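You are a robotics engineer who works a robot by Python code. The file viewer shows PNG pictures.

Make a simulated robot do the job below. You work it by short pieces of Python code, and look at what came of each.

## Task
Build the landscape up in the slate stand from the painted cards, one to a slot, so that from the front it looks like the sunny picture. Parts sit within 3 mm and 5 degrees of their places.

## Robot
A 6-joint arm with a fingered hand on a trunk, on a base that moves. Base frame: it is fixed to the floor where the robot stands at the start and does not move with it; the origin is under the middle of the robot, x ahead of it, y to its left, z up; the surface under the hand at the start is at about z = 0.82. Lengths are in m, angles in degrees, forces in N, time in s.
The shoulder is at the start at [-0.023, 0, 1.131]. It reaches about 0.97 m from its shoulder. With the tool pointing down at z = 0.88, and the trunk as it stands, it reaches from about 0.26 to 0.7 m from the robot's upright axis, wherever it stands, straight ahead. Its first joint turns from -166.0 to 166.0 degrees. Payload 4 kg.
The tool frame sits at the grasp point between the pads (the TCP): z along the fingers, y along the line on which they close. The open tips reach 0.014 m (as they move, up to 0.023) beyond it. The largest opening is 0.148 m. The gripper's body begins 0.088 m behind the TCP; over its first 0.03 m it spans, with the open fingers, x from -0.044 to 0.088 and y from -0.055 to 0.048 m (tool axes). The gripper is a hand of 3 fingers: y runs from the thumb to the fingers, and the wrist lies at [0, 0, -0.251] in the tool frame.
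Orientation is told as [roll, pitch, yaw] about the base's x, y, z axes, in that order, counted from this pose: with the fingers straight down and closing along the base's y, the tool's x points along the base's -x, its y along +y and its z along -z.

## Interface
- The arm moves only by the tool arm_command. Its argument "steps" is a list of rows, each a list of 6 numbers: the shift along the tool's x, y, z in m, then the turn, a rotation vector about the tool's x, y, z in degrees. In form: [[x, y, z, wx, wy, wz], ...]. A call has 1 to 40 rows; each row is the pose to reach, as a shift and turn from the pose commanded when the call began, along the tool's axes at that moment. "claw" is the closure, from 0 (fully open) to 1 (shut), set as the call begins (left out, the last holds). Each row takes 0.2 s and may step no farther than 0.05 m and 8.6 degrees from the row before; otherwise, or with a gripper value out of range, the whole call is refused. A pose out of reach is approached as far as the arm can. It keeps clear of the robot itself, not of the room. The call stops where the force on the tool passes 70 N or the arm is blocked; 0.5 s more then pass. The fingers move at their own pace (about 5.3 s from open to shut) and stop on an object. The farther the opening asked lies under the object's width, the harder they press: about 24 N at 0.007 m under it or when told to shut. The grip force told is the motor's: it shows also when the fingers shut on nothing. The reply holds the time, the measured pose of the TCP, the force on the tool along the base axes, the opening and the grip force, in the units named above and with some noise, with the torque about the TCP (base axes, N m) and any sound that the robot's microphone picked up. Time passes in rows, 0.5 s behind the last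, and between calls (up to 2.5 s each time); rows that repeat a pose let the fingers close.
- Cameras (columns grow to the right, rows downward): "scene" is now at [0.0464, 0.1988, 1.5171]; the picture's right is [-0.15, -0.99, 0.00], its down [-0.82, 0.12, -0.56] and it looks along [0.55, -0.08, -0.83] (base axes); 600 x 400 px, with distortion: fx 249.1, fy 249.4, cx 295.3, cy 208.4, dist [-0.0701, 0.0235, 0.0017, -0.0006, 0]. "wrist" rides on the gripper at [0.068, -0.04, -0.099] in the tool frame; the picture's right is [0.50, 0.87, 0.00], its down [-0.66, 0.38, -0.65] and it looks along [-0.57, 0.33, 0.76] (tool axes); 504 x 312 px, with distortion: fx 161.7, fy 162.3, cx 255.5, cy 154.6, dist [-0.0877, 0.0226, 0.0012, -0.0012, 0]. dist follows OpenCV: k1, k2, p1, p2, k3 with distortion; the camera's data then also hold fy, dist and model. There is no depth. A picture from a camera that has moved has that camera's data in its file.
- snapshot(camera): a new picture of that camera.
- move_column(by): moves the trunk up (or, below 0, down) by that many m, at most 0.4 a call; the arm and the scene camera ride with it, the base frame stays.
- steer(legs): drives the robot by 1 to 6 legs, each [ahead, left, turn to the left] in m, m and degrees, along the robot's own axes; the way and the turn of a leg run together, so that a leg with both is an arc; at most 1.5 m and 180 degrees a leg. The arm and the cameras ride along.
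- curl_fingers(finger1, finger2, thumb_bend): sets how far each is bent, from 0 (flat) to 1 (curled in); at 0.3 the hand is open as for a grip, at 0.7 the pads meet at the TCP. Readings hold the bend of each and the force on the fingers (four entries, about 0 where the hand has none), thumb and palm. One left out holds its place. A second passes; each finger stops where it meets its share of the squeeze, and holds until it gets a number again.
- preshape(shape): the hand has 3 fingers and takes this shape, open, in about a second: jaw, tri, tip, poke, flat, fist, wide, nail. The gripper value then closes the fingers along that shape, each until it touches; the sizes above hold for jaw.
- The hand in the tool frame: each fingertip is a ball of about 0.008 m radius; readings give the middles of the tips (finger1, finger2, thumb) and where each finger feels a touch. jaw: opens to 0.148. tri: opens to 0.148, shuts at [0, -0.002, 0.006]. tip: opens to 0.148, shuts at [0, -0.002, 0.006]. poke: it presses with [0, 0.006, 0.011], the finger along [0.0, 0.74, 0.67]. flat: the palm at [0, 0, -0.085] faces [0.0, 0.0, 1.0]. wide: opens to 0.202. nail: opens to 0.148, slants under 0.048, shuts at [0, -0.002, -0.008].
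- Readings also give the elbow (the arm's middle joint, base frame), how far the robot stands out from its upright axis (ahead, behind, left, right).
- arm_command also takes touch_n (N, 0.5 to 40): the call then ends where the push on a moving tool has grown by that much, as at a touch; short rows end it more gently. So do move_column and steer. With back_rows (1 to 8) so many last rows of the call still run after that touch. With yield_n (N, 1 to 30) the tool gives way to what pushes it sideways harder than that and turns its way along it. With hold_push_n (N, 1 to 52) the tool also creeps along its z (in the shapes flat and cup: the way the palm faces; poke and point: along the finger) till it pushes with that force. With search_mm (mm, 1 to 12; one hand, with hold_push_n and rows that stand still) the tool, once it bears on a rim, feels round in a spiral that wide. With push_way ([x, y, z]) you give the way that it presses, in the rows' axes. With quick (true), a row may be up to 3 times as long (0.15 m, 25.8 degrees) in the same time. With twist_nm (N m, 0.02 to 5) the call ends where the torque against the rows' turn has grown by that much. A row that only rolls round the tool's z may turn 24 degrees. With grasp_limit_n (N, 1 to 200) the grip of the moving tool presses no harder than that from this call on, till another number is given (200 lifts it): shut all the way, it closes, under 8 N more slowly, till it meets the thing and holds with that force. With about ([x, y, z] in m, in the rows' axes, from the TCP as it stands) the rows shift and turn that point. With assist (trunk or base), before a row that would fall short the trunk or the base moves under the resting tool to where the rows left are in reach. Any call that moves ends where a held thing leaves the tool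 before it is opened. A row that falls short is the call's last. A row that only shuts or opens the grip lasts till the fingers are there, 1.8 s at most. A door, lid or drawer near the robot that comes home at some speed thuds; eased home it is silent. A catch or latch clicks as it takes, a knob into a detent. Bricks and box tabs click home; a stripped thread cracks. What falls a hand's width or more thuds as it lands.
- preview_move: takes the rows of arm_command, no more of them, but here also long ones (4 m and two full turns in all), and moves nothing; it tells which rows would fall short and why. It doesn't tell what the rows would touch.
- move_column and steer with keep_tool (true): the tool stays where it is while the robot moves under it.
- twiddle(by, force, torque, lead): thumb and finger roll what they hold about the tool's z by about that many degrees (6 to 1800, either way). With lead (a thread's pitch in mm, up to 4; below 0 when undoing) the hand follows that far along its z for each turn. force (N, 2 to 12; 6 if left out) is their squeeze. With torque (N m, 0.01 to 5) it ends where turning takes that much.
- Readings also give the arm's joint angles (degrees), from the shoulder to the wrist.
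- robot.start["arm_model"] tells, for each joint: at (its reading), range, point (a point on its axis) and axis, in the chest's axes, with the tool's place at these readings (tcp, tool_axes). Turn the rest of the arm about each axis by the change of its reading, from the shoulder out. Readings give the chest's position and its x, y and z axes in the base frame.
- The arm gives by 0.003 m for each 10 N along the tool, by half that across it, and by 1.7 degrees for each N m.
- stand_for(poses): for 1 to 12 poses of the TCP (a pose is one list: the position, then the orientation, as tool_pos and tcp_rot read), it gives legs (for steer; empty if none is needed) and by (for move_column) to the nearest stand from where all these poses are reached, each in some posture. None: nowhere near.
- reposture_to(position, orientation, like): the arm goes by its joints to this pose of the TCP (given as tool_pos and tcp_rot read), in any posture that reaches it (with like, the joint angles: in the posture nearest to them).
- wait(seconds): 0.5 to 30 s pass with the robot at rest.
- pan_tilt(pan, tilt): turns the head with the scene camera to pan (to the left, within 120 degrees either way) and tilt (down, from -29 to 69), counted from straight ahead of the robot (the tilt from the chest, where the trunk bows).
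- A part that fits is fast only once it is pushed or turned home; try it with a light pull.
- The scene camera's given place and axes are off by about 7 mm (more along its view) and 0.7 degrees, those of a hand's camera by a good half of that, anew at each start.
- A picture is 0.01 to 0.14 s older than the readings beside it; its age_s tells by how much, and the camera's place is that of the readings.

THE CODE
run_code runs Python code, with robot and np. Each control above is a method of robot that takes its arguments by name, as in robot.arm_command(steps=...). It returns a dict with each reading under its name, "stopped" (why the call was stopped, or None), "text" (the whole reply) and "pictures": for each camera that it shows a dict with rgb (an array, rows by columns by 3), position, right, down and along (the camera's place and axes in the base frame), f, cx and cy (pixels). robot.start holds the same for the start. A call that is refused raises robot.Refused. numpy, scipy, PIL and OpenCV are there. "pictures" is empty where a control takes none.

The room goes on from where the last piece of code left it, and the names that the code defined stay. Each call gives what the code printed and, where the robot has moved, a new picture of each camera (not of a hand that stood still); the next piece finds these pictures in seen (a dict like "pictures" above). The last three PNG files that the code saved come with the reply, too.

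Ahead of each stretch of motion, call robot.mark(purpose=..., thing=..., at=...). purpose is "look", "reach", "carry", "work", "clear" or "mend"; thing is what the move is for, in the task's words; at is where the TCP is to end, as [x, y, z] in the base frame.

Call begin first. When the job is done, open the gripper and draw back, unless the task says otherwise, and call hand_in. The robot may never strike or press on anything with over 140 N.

Request:
begin()

```text
The code runs in /workdir/runs/start0.
time: 0.0
tool_pos: [0.3435, 0.0344, 1.1523]
tcp_rot: [0.0, 0.1, 0.0]
force: [-0.1, -0.6, -0.1]
moment: [-0.06, 0.03, 0.02]
grip_width: 0.1478
grasp_force: 0.1
shape: jaw
bend: [0.3, 0.3, 0.3]
finger forces: [0.1, 0.0, 0.1, 0.0, 0.0, 0.0]
fingertips: [[0.0705, 0.0416, 0.0062], [-0.0712, 0.0417, 0.0066], [-0.0005, -0.0816, 0.0059]]
joint angles: [-6.1, -7.5, 0.0, 113.8, -0.8, 66.4, -83.6]
elbow: [0.0175, -0.0024, 1.506]
trunk travel left (down, up): [-0.28, 0.037]
robot x, y, heading: [0.0002, 0.0018, -0.4]
stands out: [0.426, 0.274, 0.344, 0.26]
chest position: [-0.0523, -0.0011, 1.1358]
chest axes: [[0.992, 0.0, -0.1262], [0.0, 1.0, 0.0], [0.1262, 0.0, 0.992]]
head pan, tilt: [-8.5, 56.3]
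at 0 s; pictures: scene, wrist
```

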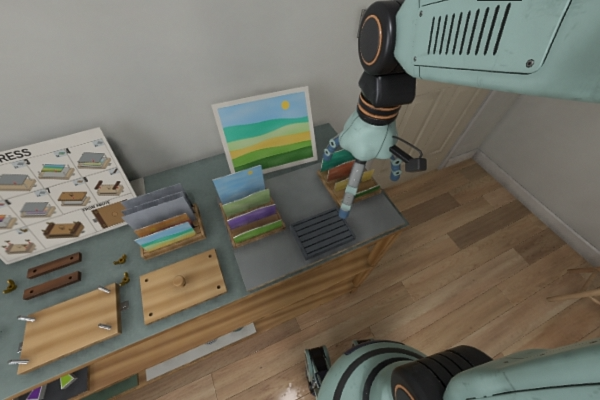

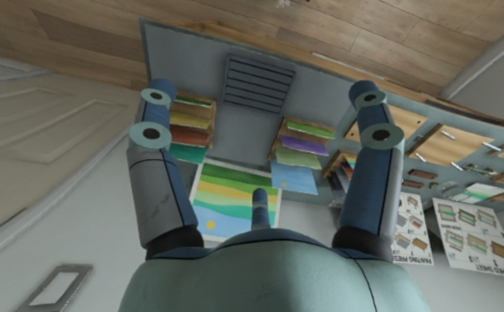

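```python
from PIL import Image
import cv2, json
print({k:(v if k not in('pictures',) else None) for k,v in robot.start.items()})
P=robot.start['pictures']
for c in P:
    print(c,{k:v for k,v in P[c].items() if k!='rgb'})
def crop(p,box,s,name):
    im=Image.fromarray(p['rgb'] if isinstance(p,dict) else p).crop(box); im=im.resize((im.width*s,im.height*s),Image.BICUBIC); im.save(name)
crop(P['scene'],(190,70,420,300),5,'a.png')
crop(P['wrist'],(130,30,370,260),5,'b.png')
```

```text
{'stopped': None, 'text': 'time: 0.0\ntool_pos: [0.3435, 0.0344, 1.1523]\ntcp_rot: [0.0, 0.1, 0.0]\nforce: [-0.1, -0.6, -0.1]\nmoment: [-0.06, 0.03, 0.02]\ngrip_width: 0.1478\ngrasp_force: 0.1\nshape: jaw\nbend: [0.3, 0.3, 0.3]\nfinger forces: [0.1, 0.0, 0.1, 0.0, 0.0, 0.0]\nfingertips: [[0.0705, 0.0416, 0.0062], [-0.0712, 0.0417, 0.0066], [-0.0005, -0.0816, 0.0059]]\njoint angles: [-6.1, -7.5, 0.0, 113.8, -0.8, 66.4, -83.6]\nelbow: [0.0175, -0.0024, 1.506]\ntrunk travel left (down, up): [-0.28, 0.037]\nrobot x, y, heading: [0.0002, 0.0018, -0.4]\nstands out: [0.426, 0.274, 0.344, 0.26]\nchest position: [-0.0523, -0.0011, 1.1358]\nchest axes: [[0.992, 0.0, -0.1262], [0.0, 1.0, 0.0], [0.1262, 0.0, 0.992]]\nhead pan, tilt: [-8.5, 56.3]', 'time': 0.0, 'tool_pos': [0.3435, 0.0344, 1.1523], 'tcp_rot': [0.0, 0.1, 0.0], 'force': [-0.1, -0.6, -0.1], 'moment': [-0.06, 0.03, 0.02], 'grip_width': 0.1478, 'grasp_force': 0.1, 'shape': 'jaw', 'bend': [0.3, 0.3, 0.3], 'finger forces': [0.1, 0.0, 0.1, 0.0, 0.0, 0.0], 'fingertips': [[0.0705, 0.0416, 0.0062], [-0.0712, 0.0417, 0.0066], [-0.0005, -0.0816, 0.0059]], 'joint angles': [-6.1, -7.5, 0.0, 113.8, -0.8, 66.4, -83.6], 'elbow': [0.0175, -0.0024, 1.506], 'trunk travel left (down, up)': [-0.28, 0.037], 'robot x, y, heading': [0.0002, 0.0018, -0.4], 'stands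 out': [0.426, 0.274, 0.344, 0.26], 'chest position': [-0.0523, -0.0011, 1.1358], 'chest axes': [[0.992, 0.0, -0.1262], [0.0, 1.0, 0.0], [0.1262, 0.0, 0.992]], 'head pan, tilt': [-8.5, 56.3], 'pictures': None, 'arm_model': {'at': [-6.11, -7.5, 0.0, 113.84, -0.84, 66.44, -83.6], 'range': [[-164.0, 164.0], [-84.0, 118.0], [0.0, 0.0], [2.0, 147.0], [-164.0, 164.0], [-115.0, 115.0], [-172.0, 172.0]], 'point': [[0.03, 0.0, -0.1675], [0.03, 0.0, 0.0], [0.0154, -0.0016, 0.1114], [0.0189, -0.0012, 0.3762], [0.135, 0.0113, 0.3815], [0.3593, 0.0353, 0.3154], [0.3681, 0.0353, 0.246]], 'axis': [[0.0, 0.0, -1.0], [-0.1065, 0.9943, 0.0], [0.0, 0.0, 0.0], [-0.1065, 0.9943, 0.0], [0.9542, 0.1022, -0.2813], [-0.1106, 0.9938, -0.0141], [0.1264, 0.0, -0.992]], 'slides': [False, False, False, False, False, False, False], 'tcp': [0.391, 0.0353, 0.0668], 'tool_axes': [[-0.992, 0.0, -0.1264], [0.0, 1.0, 0.0], [0.1264, 0.0, -0.992]]}}
scene {'position': array([0.0464, 0.1988, 1.5171]), 'right': array([-0.1485, -0.9889,  0.    ]), 'down': array([-0.8224,  0.1235, -0.5553]), 'along': array([ 0.5491, -0.0825, -0.8316]), 'f': 249.1, 'cx': 295.3, 'cy': 208.4, 'fy': 249.4, 'dist': array([-0.0701,  0.0235,  0.0017, -0.0006,  0.    ]), 'model': 'radial', 'age_s': 0.026}
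wrist {'position': array([ 0.276 , -0.0052,  1.2521]), 'right': array([-5.013e-01,  8.653e-01, -5.000e-04]), 'down': array([0.6542, 0.3794, 0.6542]), 'along': array([ 0.5663,  0.3276, -0.7563]), 'f': 161.7, 'cx': 255.5, 'cy': 154.6, 'fy': 162.3, 'dist': array([-0.0877,  0.0226,  0.0012, -0.0012,  0.    ]), 'model': 'radial', 'age_s': 0.026}
at 0 s; pictures: a.png, b.png
```

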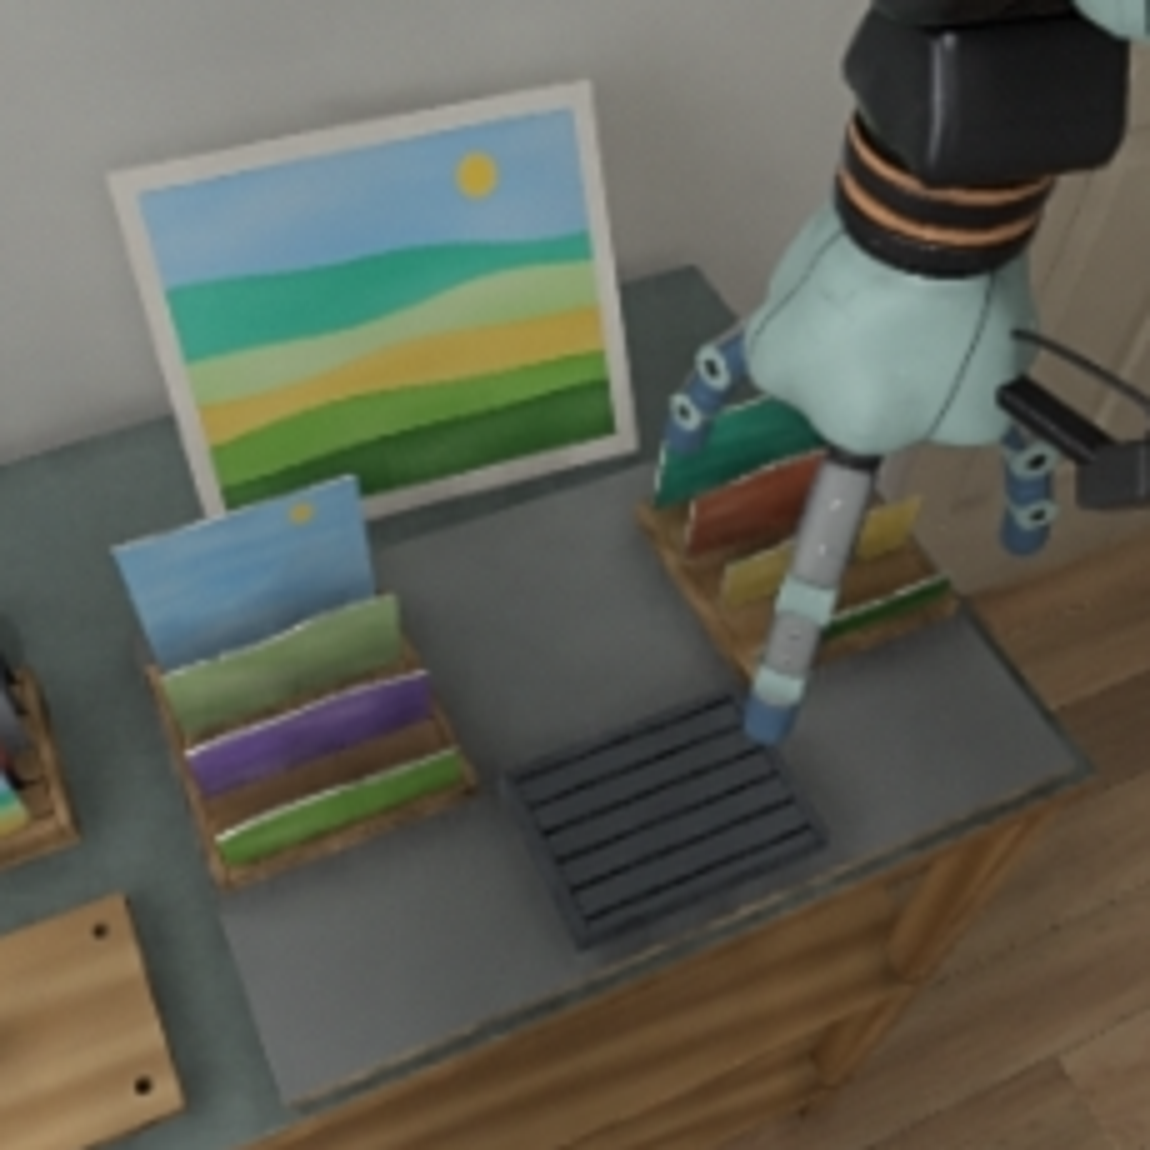

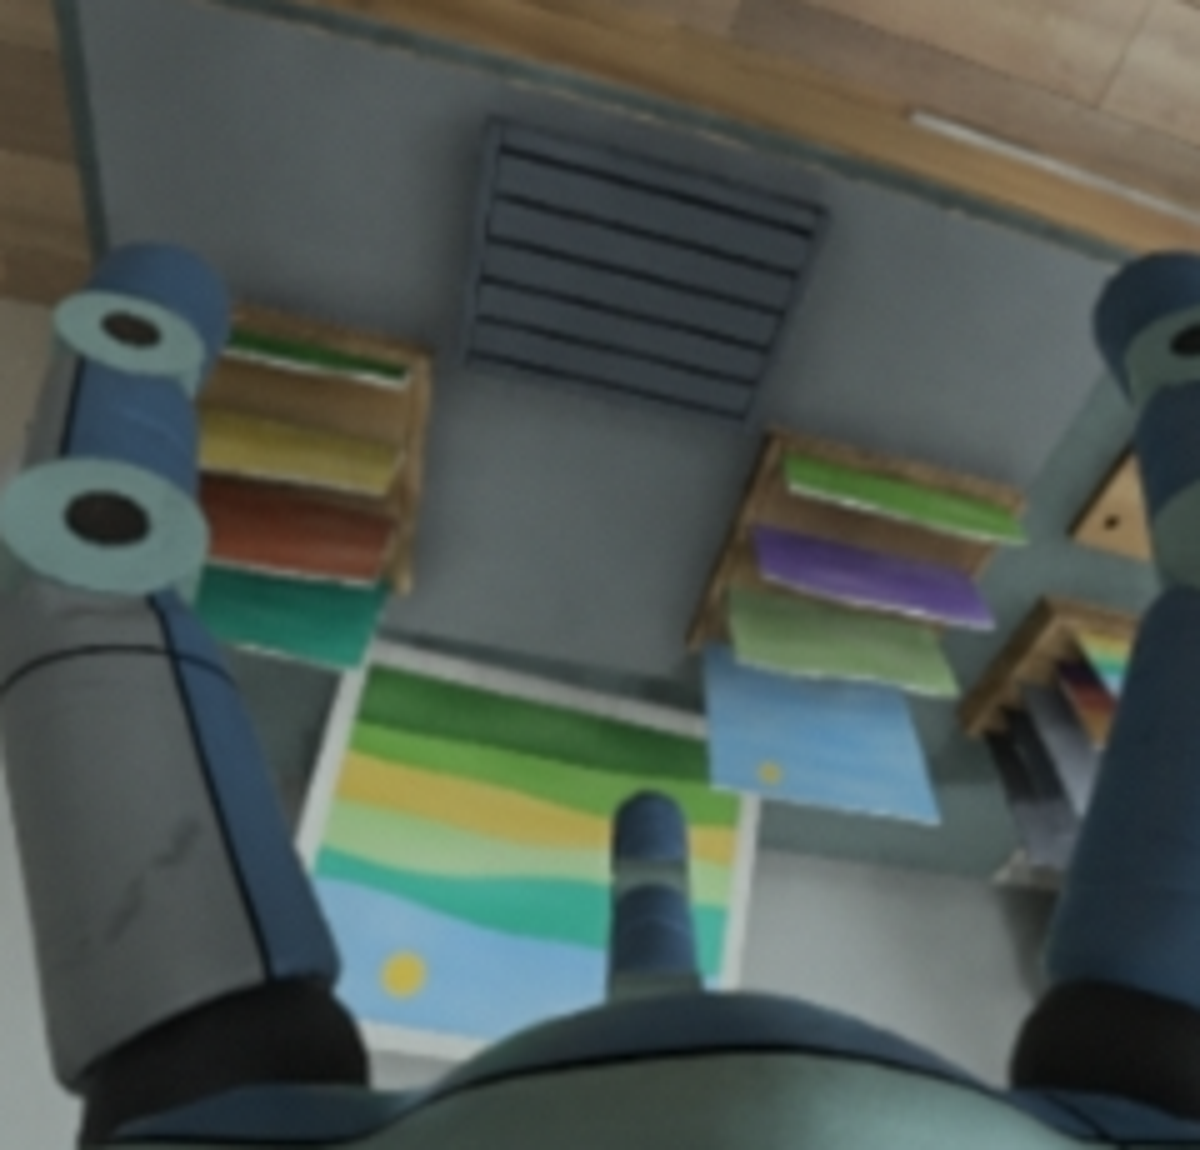

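```python
from scipy.spatial.transform import Rotation as Rot
from scipy.optimize import least_squares
def snap(cam,n=6):
    ims=[];p=None;poss=[]
    for i in range(n):
        r=robot.snapshot(camera=cam); p=r['pictures'][cam]; ims.append(p['rgb'].astype(float)); poss.append(np.r_[p['position'],p['right'],p['down'],p['along']])
    q=dict(p); q['avg']=np.mean(ims,0); q['rgb']=np.clip(q['avg']+.5,0,255).astype(np.uint8)
    m=np.mean(poss,0); q['position'],q['right'],q['down'],q['along']=m[:3],m[3:6],m[6:9],m[9:]
    q['sd']=np.std(poss,0); q['r']={k:v for k,v in r.items() if k not in('pictures',)}
    return q
S0=snap('scene',10); W0=snap('wrist',10)
print(S0['sd'],W0['sd'],S0['r'])
def Kof(p): return np.array([[p['f'],0,p['cx']],[0,p['fy'],p['cy']],[0,0,1.]])
def Rof(p):
    M=np.array([p['right'],p['down'],p['along']]).T
    u,s,v=np.linalg.svd(M); return u@v
def ray(p,uv):
    n=cv2.undistortPointsIter(np.array(uv,float).reshape(-1,1,2),Kof(p),p['dist'],None,None,(cv2.TERM_CRITERIA_COUNT,50,1e-9)).reshape(-1,2)
    d=np.c_[n,np.ones(len(n))]@Rof(p).T
    return d/np.linalg.norm(d,axis=1,keepdims=True)
def onz(p,uv,z):
    d=ray(p,uv); return p['position']+d*((z-p['position'][2])/d[:,2:3])
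def proj(p,X):
    X=(np.array(X,float).reshape(-1,3)-p['position'])@Rof(p)
    return cv2.projectPoints(X,np.zeros(3),np.zeros(3),Kof(p),p['dist'])[0].reshape(-1,2)
def tri(obs):
    A=np.zeros((3,3));b=np.zeros(3)
    for p,uv in obs:
        d=ray(p,uv)[0];M=np.eye(3)-np.outer(d,d);A+=M;b+=M@p['position']
    X=np.linalg.solve(A,b)
    return X,[np.round(proj(p,X)[0]-uv,1) for p,uv in obs]
from PIL import ImageDraw
def view(p,box,s,name,pts=None,gain=1.0,gamma=1.0,grid=10,lines=None):
    a=p.get('avg',p['rgb']).astype(float)
    a=np.clip(255*(a*gain/255)**gamma,0,255).astype(np.uint8)
    im=Image.fromarray(a).crop(box); im=im.resize((im.width*s,im.height*s),Image.LANCZOS)
    d=ImageDraw.Draw(im)
    T=lambda u,v:((u-box[0]+.5)*s,(v-box[1]+.5)*s)
    if grid:
        for u in range(-(-box[0]//grid)*grid,box[2],grid):
            x=T(u,0)[0]; d.line([x,0,x,8],fill='yellow'); d.text((x+2,8),str(u),fill='yellow')
        for v in range(-(-box[1]//grid)*grid,box[3],grid):
            y=T(0,v)[1]; d.line([0,y,8,y],fill='yellow'); d.text((10,y-5),str(v),fill='yellow')
    if pts is not None:
        for u,v in pts:
            x,y=T(u,v); d.ellipse([x-2,y-2,x+2,y+2],outline='red')
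    if lines is not None:
        for L in lines:
            d.line([T(u,v) for u,v in L],fill='red')
    im.save(name)
view(S0,(280,195,370,270),12,'a.png',gain=1.8)
view(W0,(210,40,310,125),12,'b.png',gain=1.8)
view(S0,(205,155,295,255),11,'c.png',gain=1.3)
```

```text
[0.00000000e+00 2.77555756e-17 2.22044605e-16 2.77555756e-17
 1.11022302e-16 0.00000000e+00 0.00000000e+00 2.77555756e-17
 0.00000000e+00 0.00000000e+00 0.00000000e+00 1.11022302e-16] [5.55111512e-17 8.67361738e-19 2.22044605e-16 1.11022302e-16
 2.22044605e-16 1.08420217e-19 1.11022302e-16 0.00000000e+00
 1.11022302e-16 0.00000000e+00 5.55111512e-17 1.11022302e-16] {'stopped': None, 'text': 'taken', 'taken': ''}
at 0 s; pictures: a.png, b.png, c.png
```

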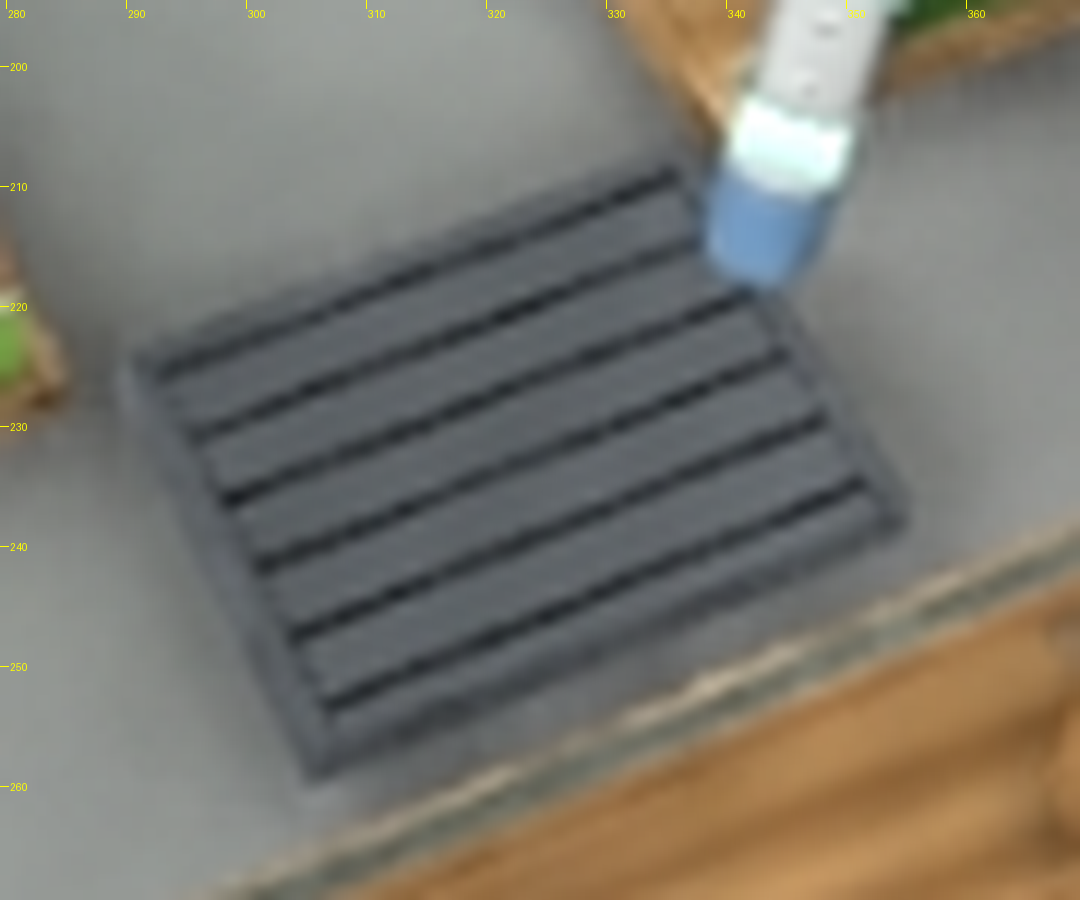

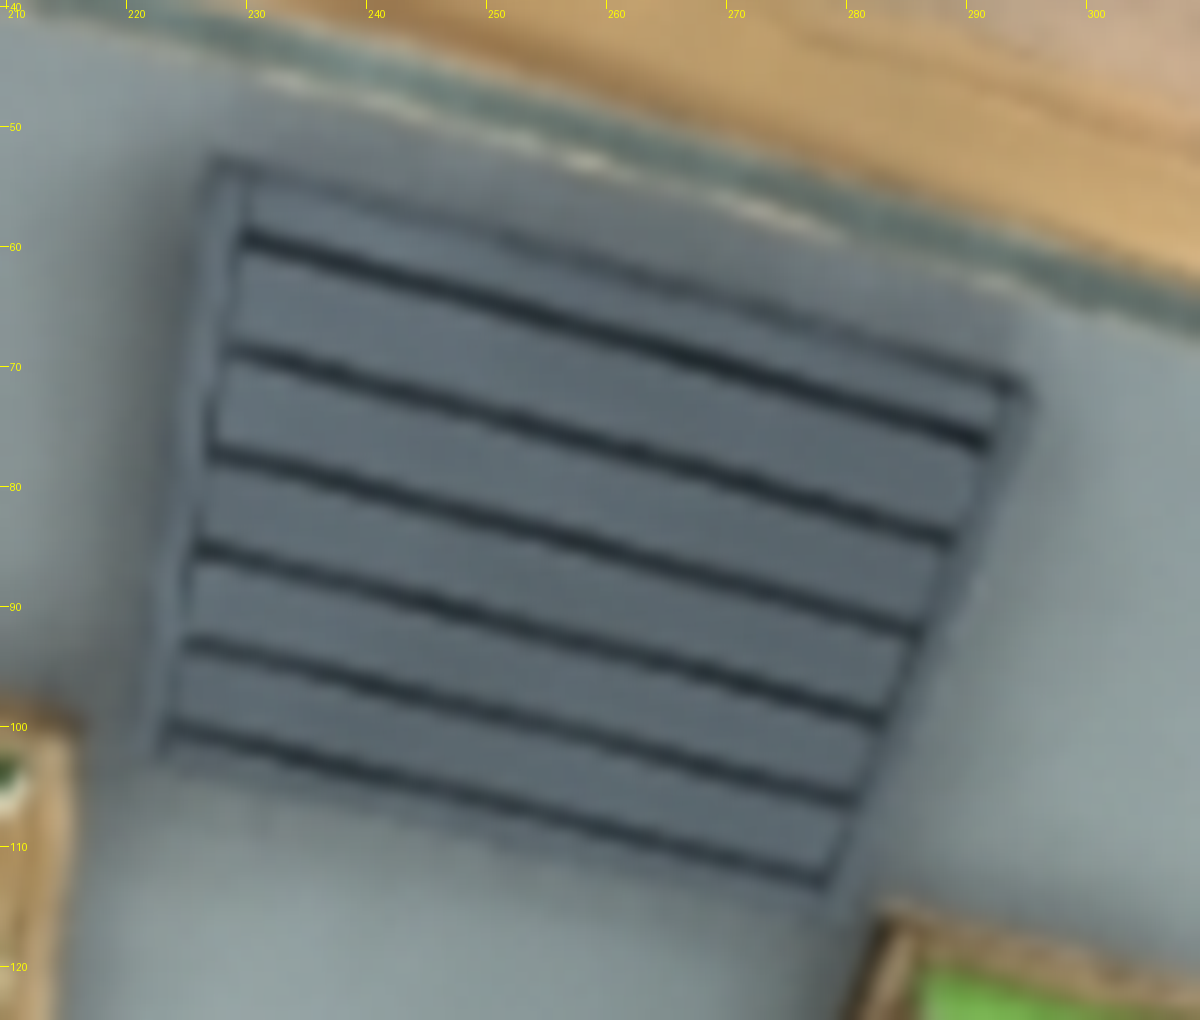

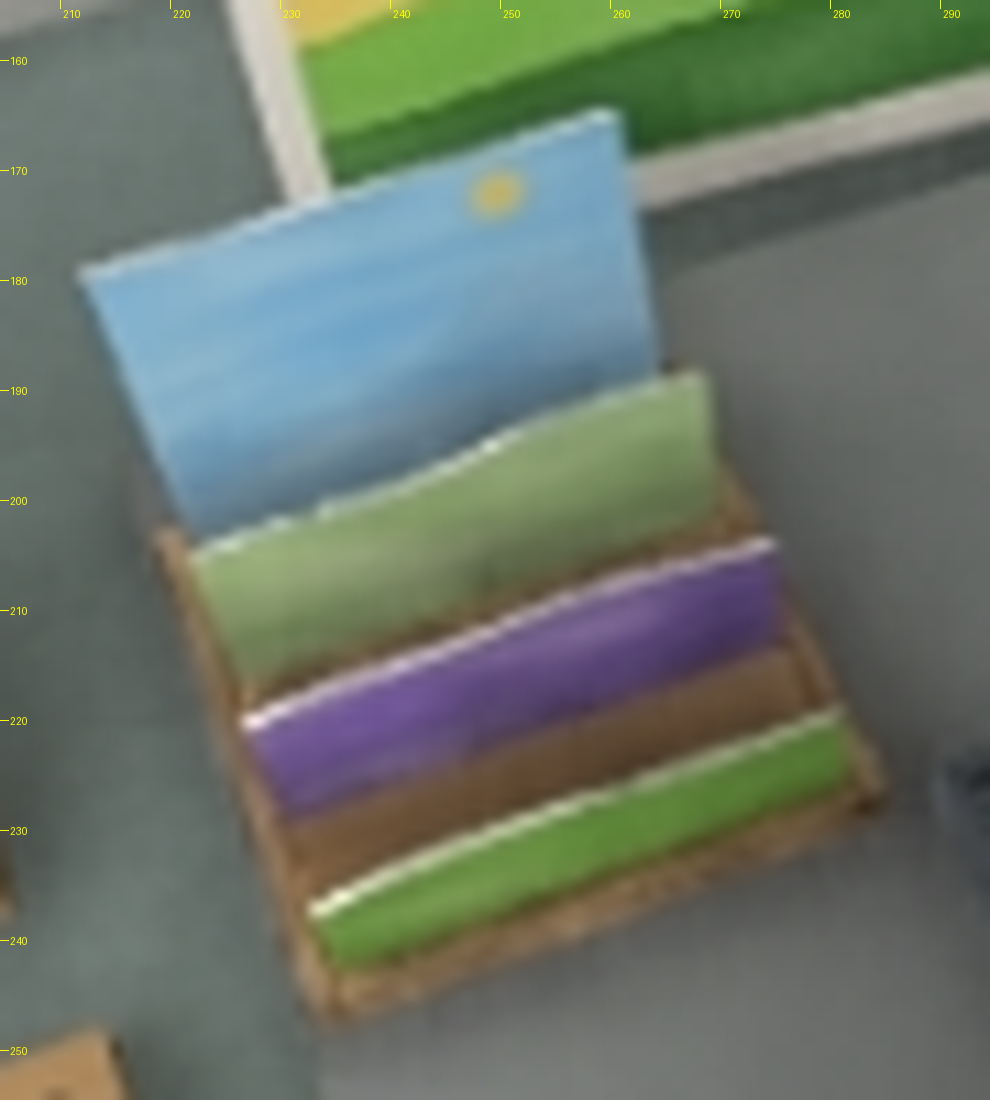

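```python
view(W0,(260,105,345,200),11,'a.png',gain=1.4)
view(W0,(155,80,230,170),11,'b.png',gain=1.6)
view(S0,(310,135,395,215),12,'c.png',gain=1.6)
def px(x,y,box,s): return (x/s+box[0]-.5,y/s+box[1]-.5)
sL=[px(x,y,(280,195),12) for x,y in [(325,710),(290,638),(255,569),(222,502),(188,438),(155,377)]]
sR=[px(x,y,(280,195),12) for x,y in [(868,483),(828,417),(790,352),(752,292),(715,232),(677,173)]]
wR=[px(x,y,(210,40),12) for x,y in [(240,237),(222,348),(207,451),(193,548),(180,641),(168,727)]]
wL=[px(x,y,(210,40),12) for x,y in [(990,444),(955,542),(922,635),(888,722),(858,803),(828,882)]]
for i in range(6):
    print(i,*tri([(S0,sL[i]),(W0,wL[i])]),*tri([(S0,sR[i]),(W0,wR[i])]))
np.set_printoptions(precision=4,suppress=True,linewidth=160)
print(onz(S0,sL+sR,.835));print(onz(W0,wL+wR,.835))
```

```text
0 [0.32478372 0.12271276 0.85149775] [array([0.5, 0.6]), array([0., 1.])] [ 0.36302527 -0.02039805  0.85686327] [array([0.3, 0.2]), array([0.1, 0.5])]
1 [0.34367836 0.12797881 0.85278444] [array([0.5, 0.7]), array([-0. ,  1.1])] [ 0.38207056 -0.01522715  0.85767218] [array([0.3, 0.3]), array([0.1, 0.6])]
2 [0.36257002 0.13346312 0.85341202] [array([0.6, 0.7]), array([-0. ,  1.1])] [ 0.40007923 -0.00982817  0.86035746] [array([0.4, 0.4]), array([0.1, 0.7])]
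3 [0.38173511 0.13860418 0.85317116] [array([0.6, 0.8]), array([-0.1,  1.2])] [ 0.41855065 -0.00464861  0.86050828] [array([0.4, 0.4]), array([0.1, 0.8])]
4 [0.40062111 0.14418358 0.85260177] [array([0.6, 0.9]), array([-0.1,  1.3])] [4.36950194e-01 6.26571048e-04 8.61409871e-01] [array([0.4, 0.5]), array([0.1, 0.8])]
5 [0.42010444 0.14990734 0.85103782] [array([0.5, 0.9]), array([-0.1,  1.2])] [0.45569821 0.00593124 0.86132213] [array([0.5, 0.7]), array([0. , 1.1])]
[[ 0.3338  0.1221  0.835 ]
 [ 0.354   0.1273  0.835 ]
 [ 0.374   0.1329  0.835 ]
 [ 0.3939  0.1382  0.835 ]
 [ 0.4135  0.1441  0.835 ]
 [ 0.4327  0.1499  0.835 ]
 [ 0.3743 -0.027   0.835 ]
 [ 0.3947 -0.0219  0.835 ]
 [ 0.4152 -0.0171  0.835 ]
 [ 0.4347 -0.0118  0.835 ]
 [ 0.4547 -0.0066  0.835 ]
 [ 0.4749 -0.0009  0.835 ]]
[[ 0.3249  0.1265  0.835 ]
 [ 0.3445  0.1323  0.835 ]
 [ 0.3641  0.1382  0.835 ]
 [ 0.3838  0.1434  0.835 ]
 [ 0.4029  0.1488  0.835 ]
 [ 0.4225  0.1542  0.835 ]
 [ 0.367  -0.0219  0.835 ]
 [ 0.3872 -0.0166  0.835 ]
 [ 0.4067 -0.0111  0.835 ]
 [ 0.4262 -0.0056  0.835 ]
 [ 0.4459 -0.      0.835 ]
 [ 0.4651  0.0054  0.835 ]]
at 0 s; pictures: a.png, b.png, c.png
```

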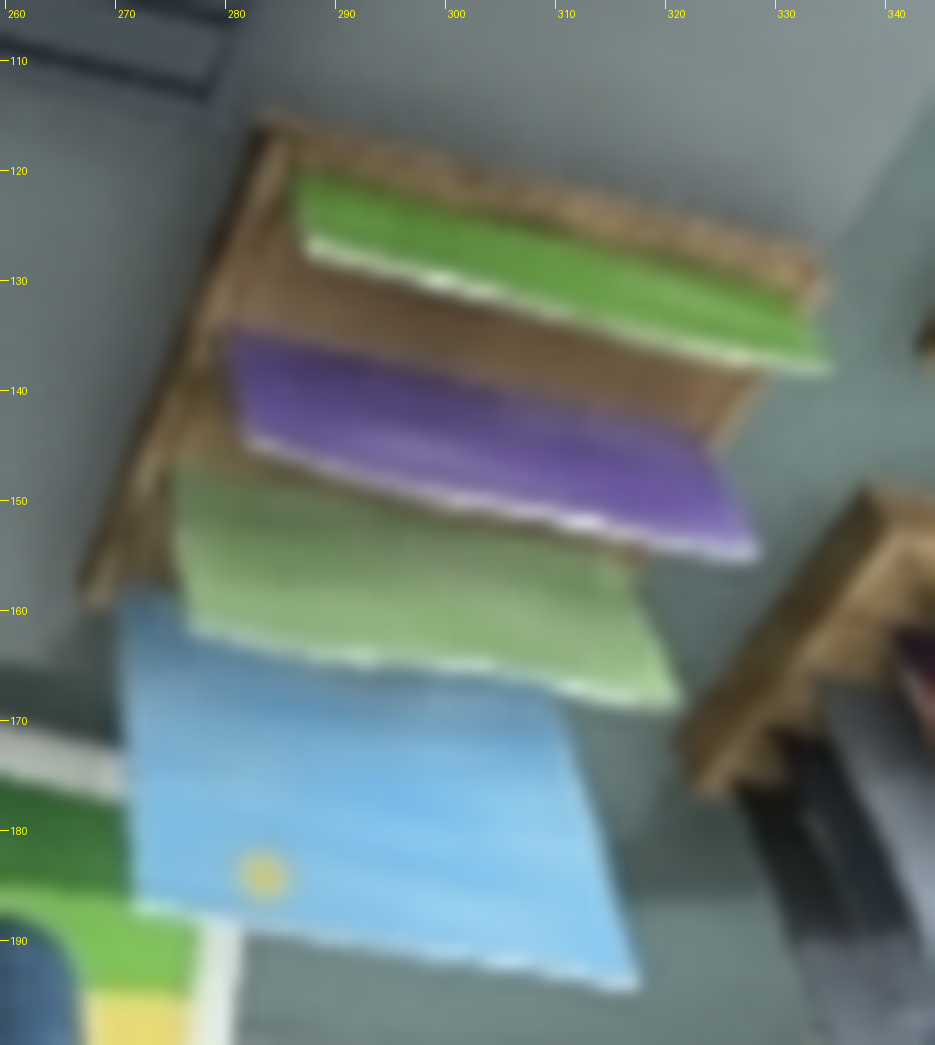

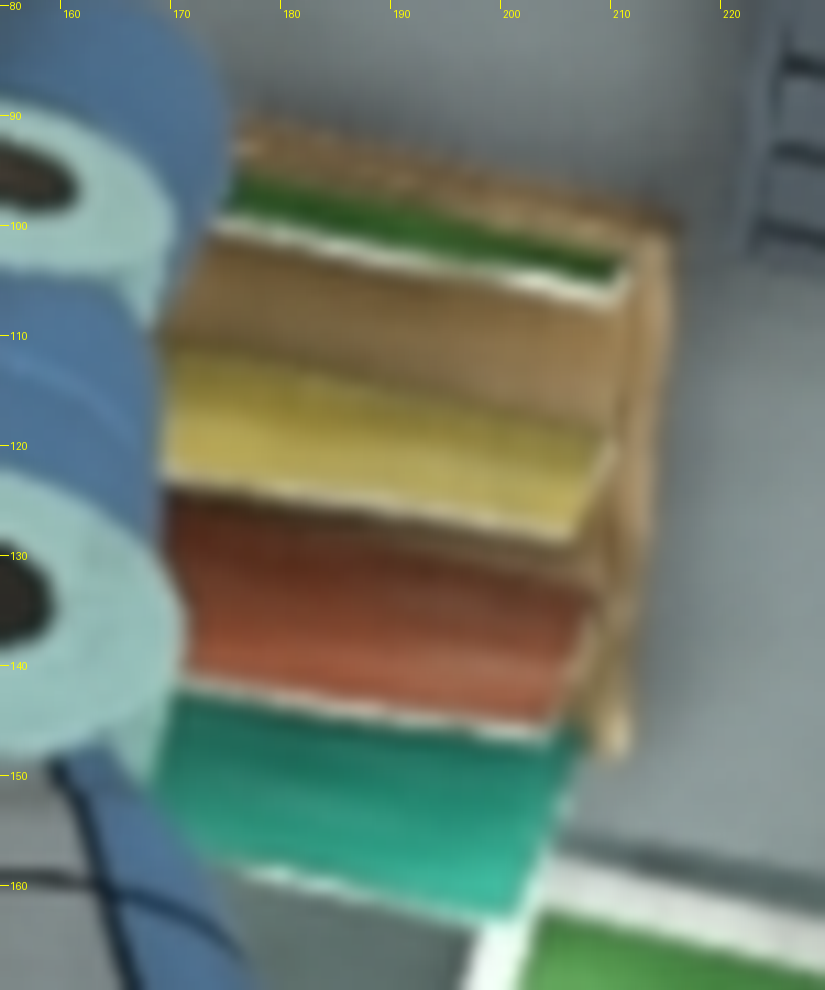

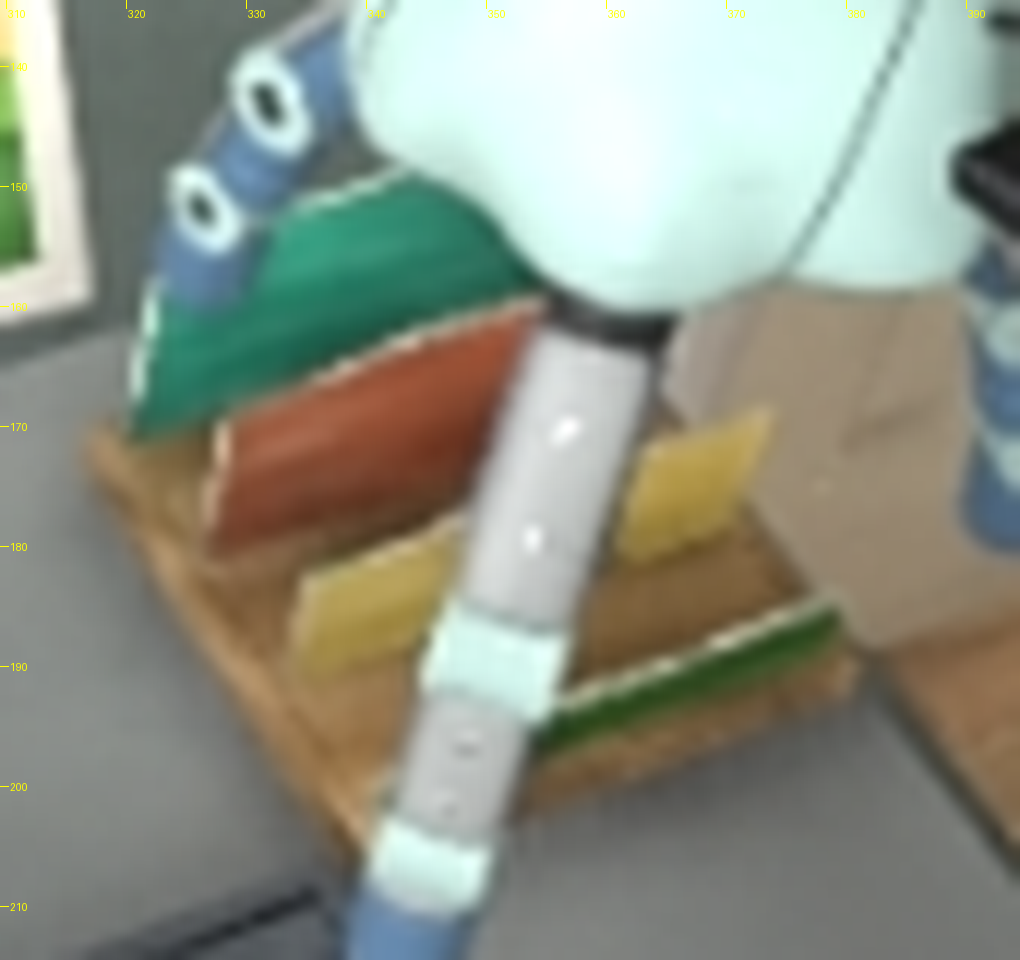

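```python
sl=lambda x,y:px(x,y,(205,155),11); wl=lambda x,y:px(x,y,(260,105),11); wr=lambda x,y:px(x,y,(155,80),11); sr=lambda x,y:px(x,y,(310,135),12)
C={'skyL':(sl(78,271),wl(640,988)),'skyR':(sl(620,111),wl(133,908)),
'paleL':(sl(188,556),wl(682,703)),'paleR':(sl(705,372),wl(189,628)),
'purL':(sl(243,725),wl(760,553)),'purR':(sl(777,542),wl(245,440)),
'grL':(sl(310,912),wl(833,368)),'grR':(sl(843,712),wl(305,245)),
'sun':(sl(496,193),wl(263,876)),
'yelL':(sr(303,582),wr(571,537)),'redL':(sr(222,423),wr(549,738)),
'rackL_FL':(sl(315,1005),wl(828,262)),'rackL_FR':(sl(885,785),wl(268,125)),'rackR_BL':(sr(88,435),wr(628,755))}
th=np.radians(15.5); U=np.array([np.cos(th),np.sin(th),0]);V=np.array([-np.sin(th),np.cos(th),0]);Z=np.array([0,0,1.])
for k,(a,b) in C.items():
    X,e=tri([(S0,a),(W0,b)]);print(k,X,'uv',np.round([X@U,X@V],4),e)
view(S0,(315,90,435,230),8,'a.png',gain=1.2)
view(W0,(0,0,504,312),3,'b.png',gain=1.3,grid=50)
view(S0,(0,110,240,400),4,'c.png',gain=1.3,grid=50)
```

```text
skyL [0.5424 0.3695 0.9637] uv [0.6214 0.2112] [array([0.3, 1.9]), array([-0.6,  1.7])]
skyR [0.5815 0.2238 0.9625] uv [0.6201 0.0603] [array([0.1, 1.3]), array([-0.5,  1.2])]
paleL [0.486  0.3523 0.9084] uv [0.5625 0.2096] [array([0.5, 1.8]), array([-0.5,  1.8])]
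paleR [0.5258 0.2089 0.9141] uv [0.5625 0.0608] [array([0.3, 1.1]), array([-0.4,  1.2])]
purL [0.4388 0.3399 0.8968] uv [0.5136 0.2103] [array([0.6, 1.5]), array([-0.4,  1.5])]
purR [0.4772 0.1946 0.8974] uv [0.5119 0.0599] [array([0.4, 1.1]), array([-0.3,  1.2])]
grL [0.391  0.3263 0.8784] uv [0.464 0.21 ] [array([0.7, 1.5]), array([-0.3,  1.6])]
grR [0.4312 0.1822 0.8798] uv [0.4642 0.0603] [array([0.5, 1.1]), array([-0.2,  1.3])]
sun [0.5704 0.2606 0.946 ] uv [0.6193 0.0987] [array([0.2, 1.6]), array([-0.6,  1.5])]
yelL [ 0.5346 -0.0046  0.8923] uv [ 0.514  -0.1473] [array([0.2, 0.8]), array([-0.2,  1. ])]
redL [0.5818 0.0094 0.9073] uv [ 0.5631 -0.1465] [array([0.1, 0.6]), array([-0.3,  0.7])]
rackL_FL [0.3798 0.3313 0.8424] uv [0.4545 0.2178] [array([1.1, 2.1]), array([-0.4,  2.4])]
rackL_FR [0.424  0.1713 0.8457] uv [0.4543 0.0518] [array([1. , 1.7]), array([-0.2,  2.2])]
rackR_BL [0.6254 0.0339 0.8552] uv [ 0.6117 -0.1345] [array([0.2, 1.3]), array([-0.5,  1.3])]
at 0 s; pictures: a.png, b.png, c.png
```

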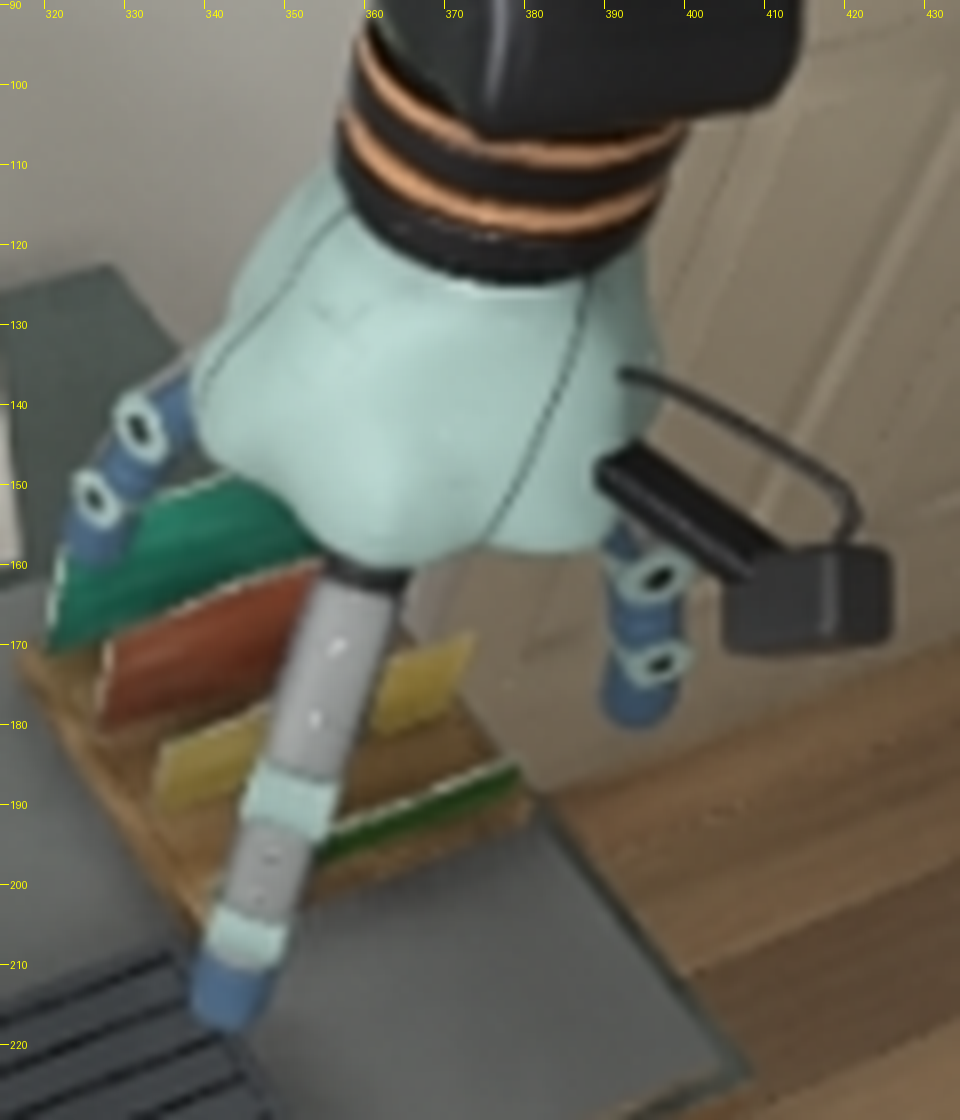

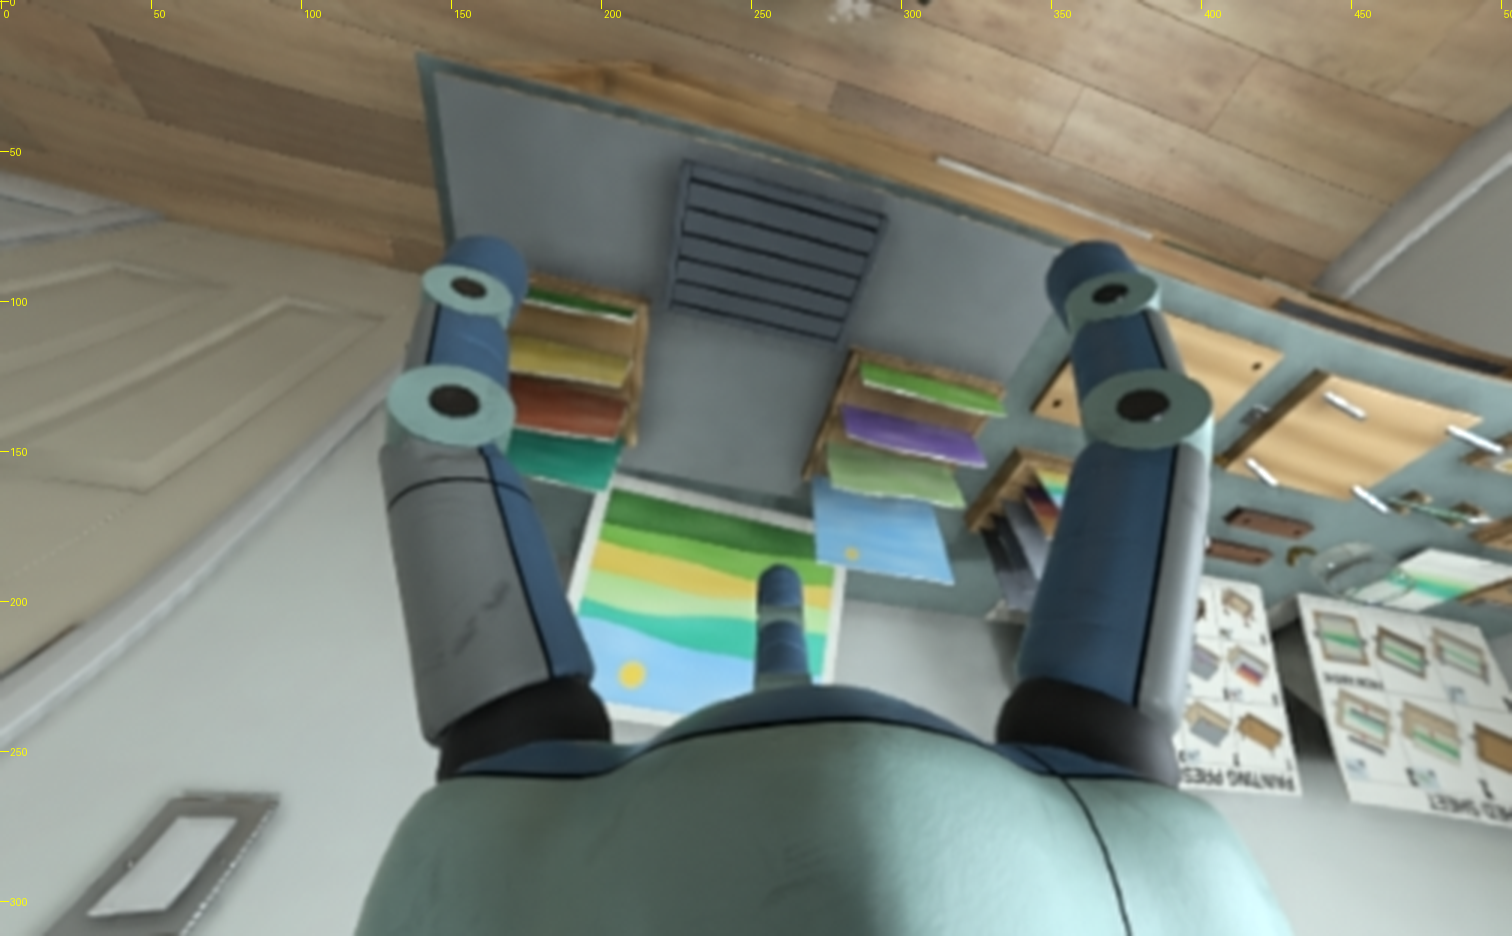

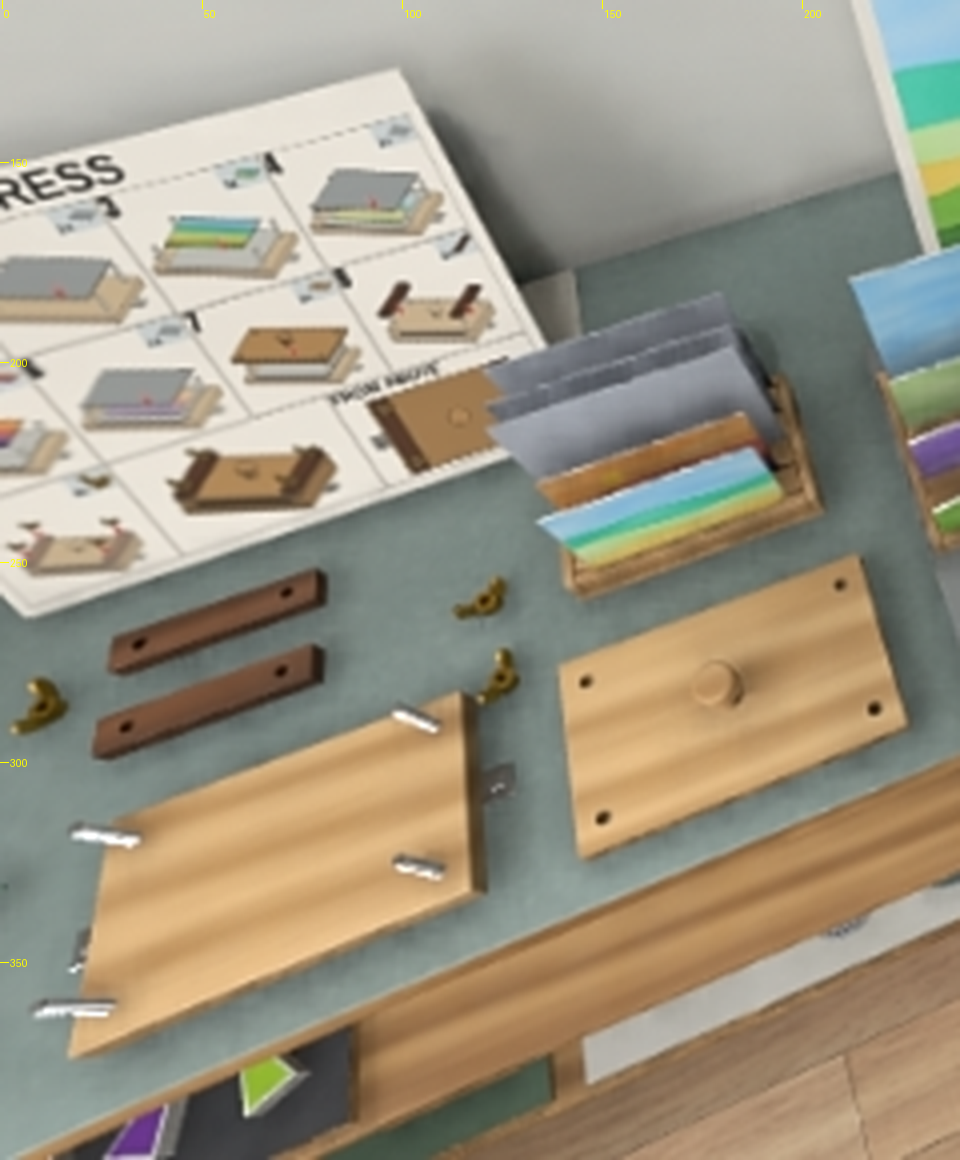

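```python
def W(u,v,z): return u*U+v*V+z*Z
def samp(p,X):
    sh=X.shape[:-1]; uv=proj(p,X.reshape(-1,3)).reshape(*sh,2).astype(np.float32)
    return cv2.remap(p.get('avg',p['rgb']).astype(np.float32),uv[...,0],uv[...,1],cv2.INTER_CUBIC)
def front(p,u,vc,z0=.82,z1=.98,hw=.09,res=.0005):
    vv,zz=np.meshgrid(np.arange(vc+hw,vc-hw,-res),np.arange(z1,z0,-res))
    return samp(p,u*U+vv[...,None]*V+zz[...,None]*Z)
src=np.float32([px(x,y,(190,70),5) for x,y in [(137,193),(573,107),(617,431),(228,519)]])
Hm=cv2.getPerspectiveTransform(src,np.float32([[0,0],[750,0],[750,650],[0,650]]))
Image.fromarray(cv2.warpPerspective(S0['rgb'],Hm,(750,650),flags=cv2.INTER_CUBIC)).save('a.png')
rows=[np.hstack([front(S0,u,.135)[:320,:360] for u in (.464,.513,.5625,.62)]),np.hstack([front(W0,u,.135)[:320,:360] for u in (.464,.513,.5625,.62)]),np.hstack([front(S0,u,-.222)[:320,:360] for u in (.464,.513,.5625,.614)]),np.hstack([front(W0,u,-.222)[:320,:360] for u in (.464,.513,.5625,.614)])]
Image.fromarray(np.clip(np.vstack(rows)*1.4,0,255).astype(np.uint8)).save('b.png')
R0=np.array([[-1,0,0],[0,1,0],[0,0,-1.]])
def Rt(rpy): return Rot.from_euler('xyz',rpy,degrees=True).as_matrix()@R0
Rg=Rt([0,0,-74.5])
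p0=np.array(robot.start['tool_pos']);Rs=Rt(robot.start['tcp_rot'])
def row(p,R,p0,Rs): return list(Rs.T@(p-p0))+list(Rot.from_matrix(Rs.T@R).as_rotvec(degrees=True))
pts=[W(.467,-.222,.96),W(.467,-.222,.855),W(.348,-.043,.9),W(.348,-.043,.855),W(.467,.135,.87),W(.617,-.222,.92),W(.617,-.222,1.02),W(.62,.135,.95),W(.62,.135,1.05),W(.448,-.043,1.05)]
print(robot.preview_move(steps=[row(p,Rg,p0,Rs) for p in pts])['text'])
```

```text
every row is in reach
fingertips at the last pose, as now bent (base frame): [[0.464, 0.159, 1.044], [0.502, 0.022, 1.044], [0.365, 0.057, 1.044]]
at 0 s; pictures: scene, wrist, a.png, b.png
```

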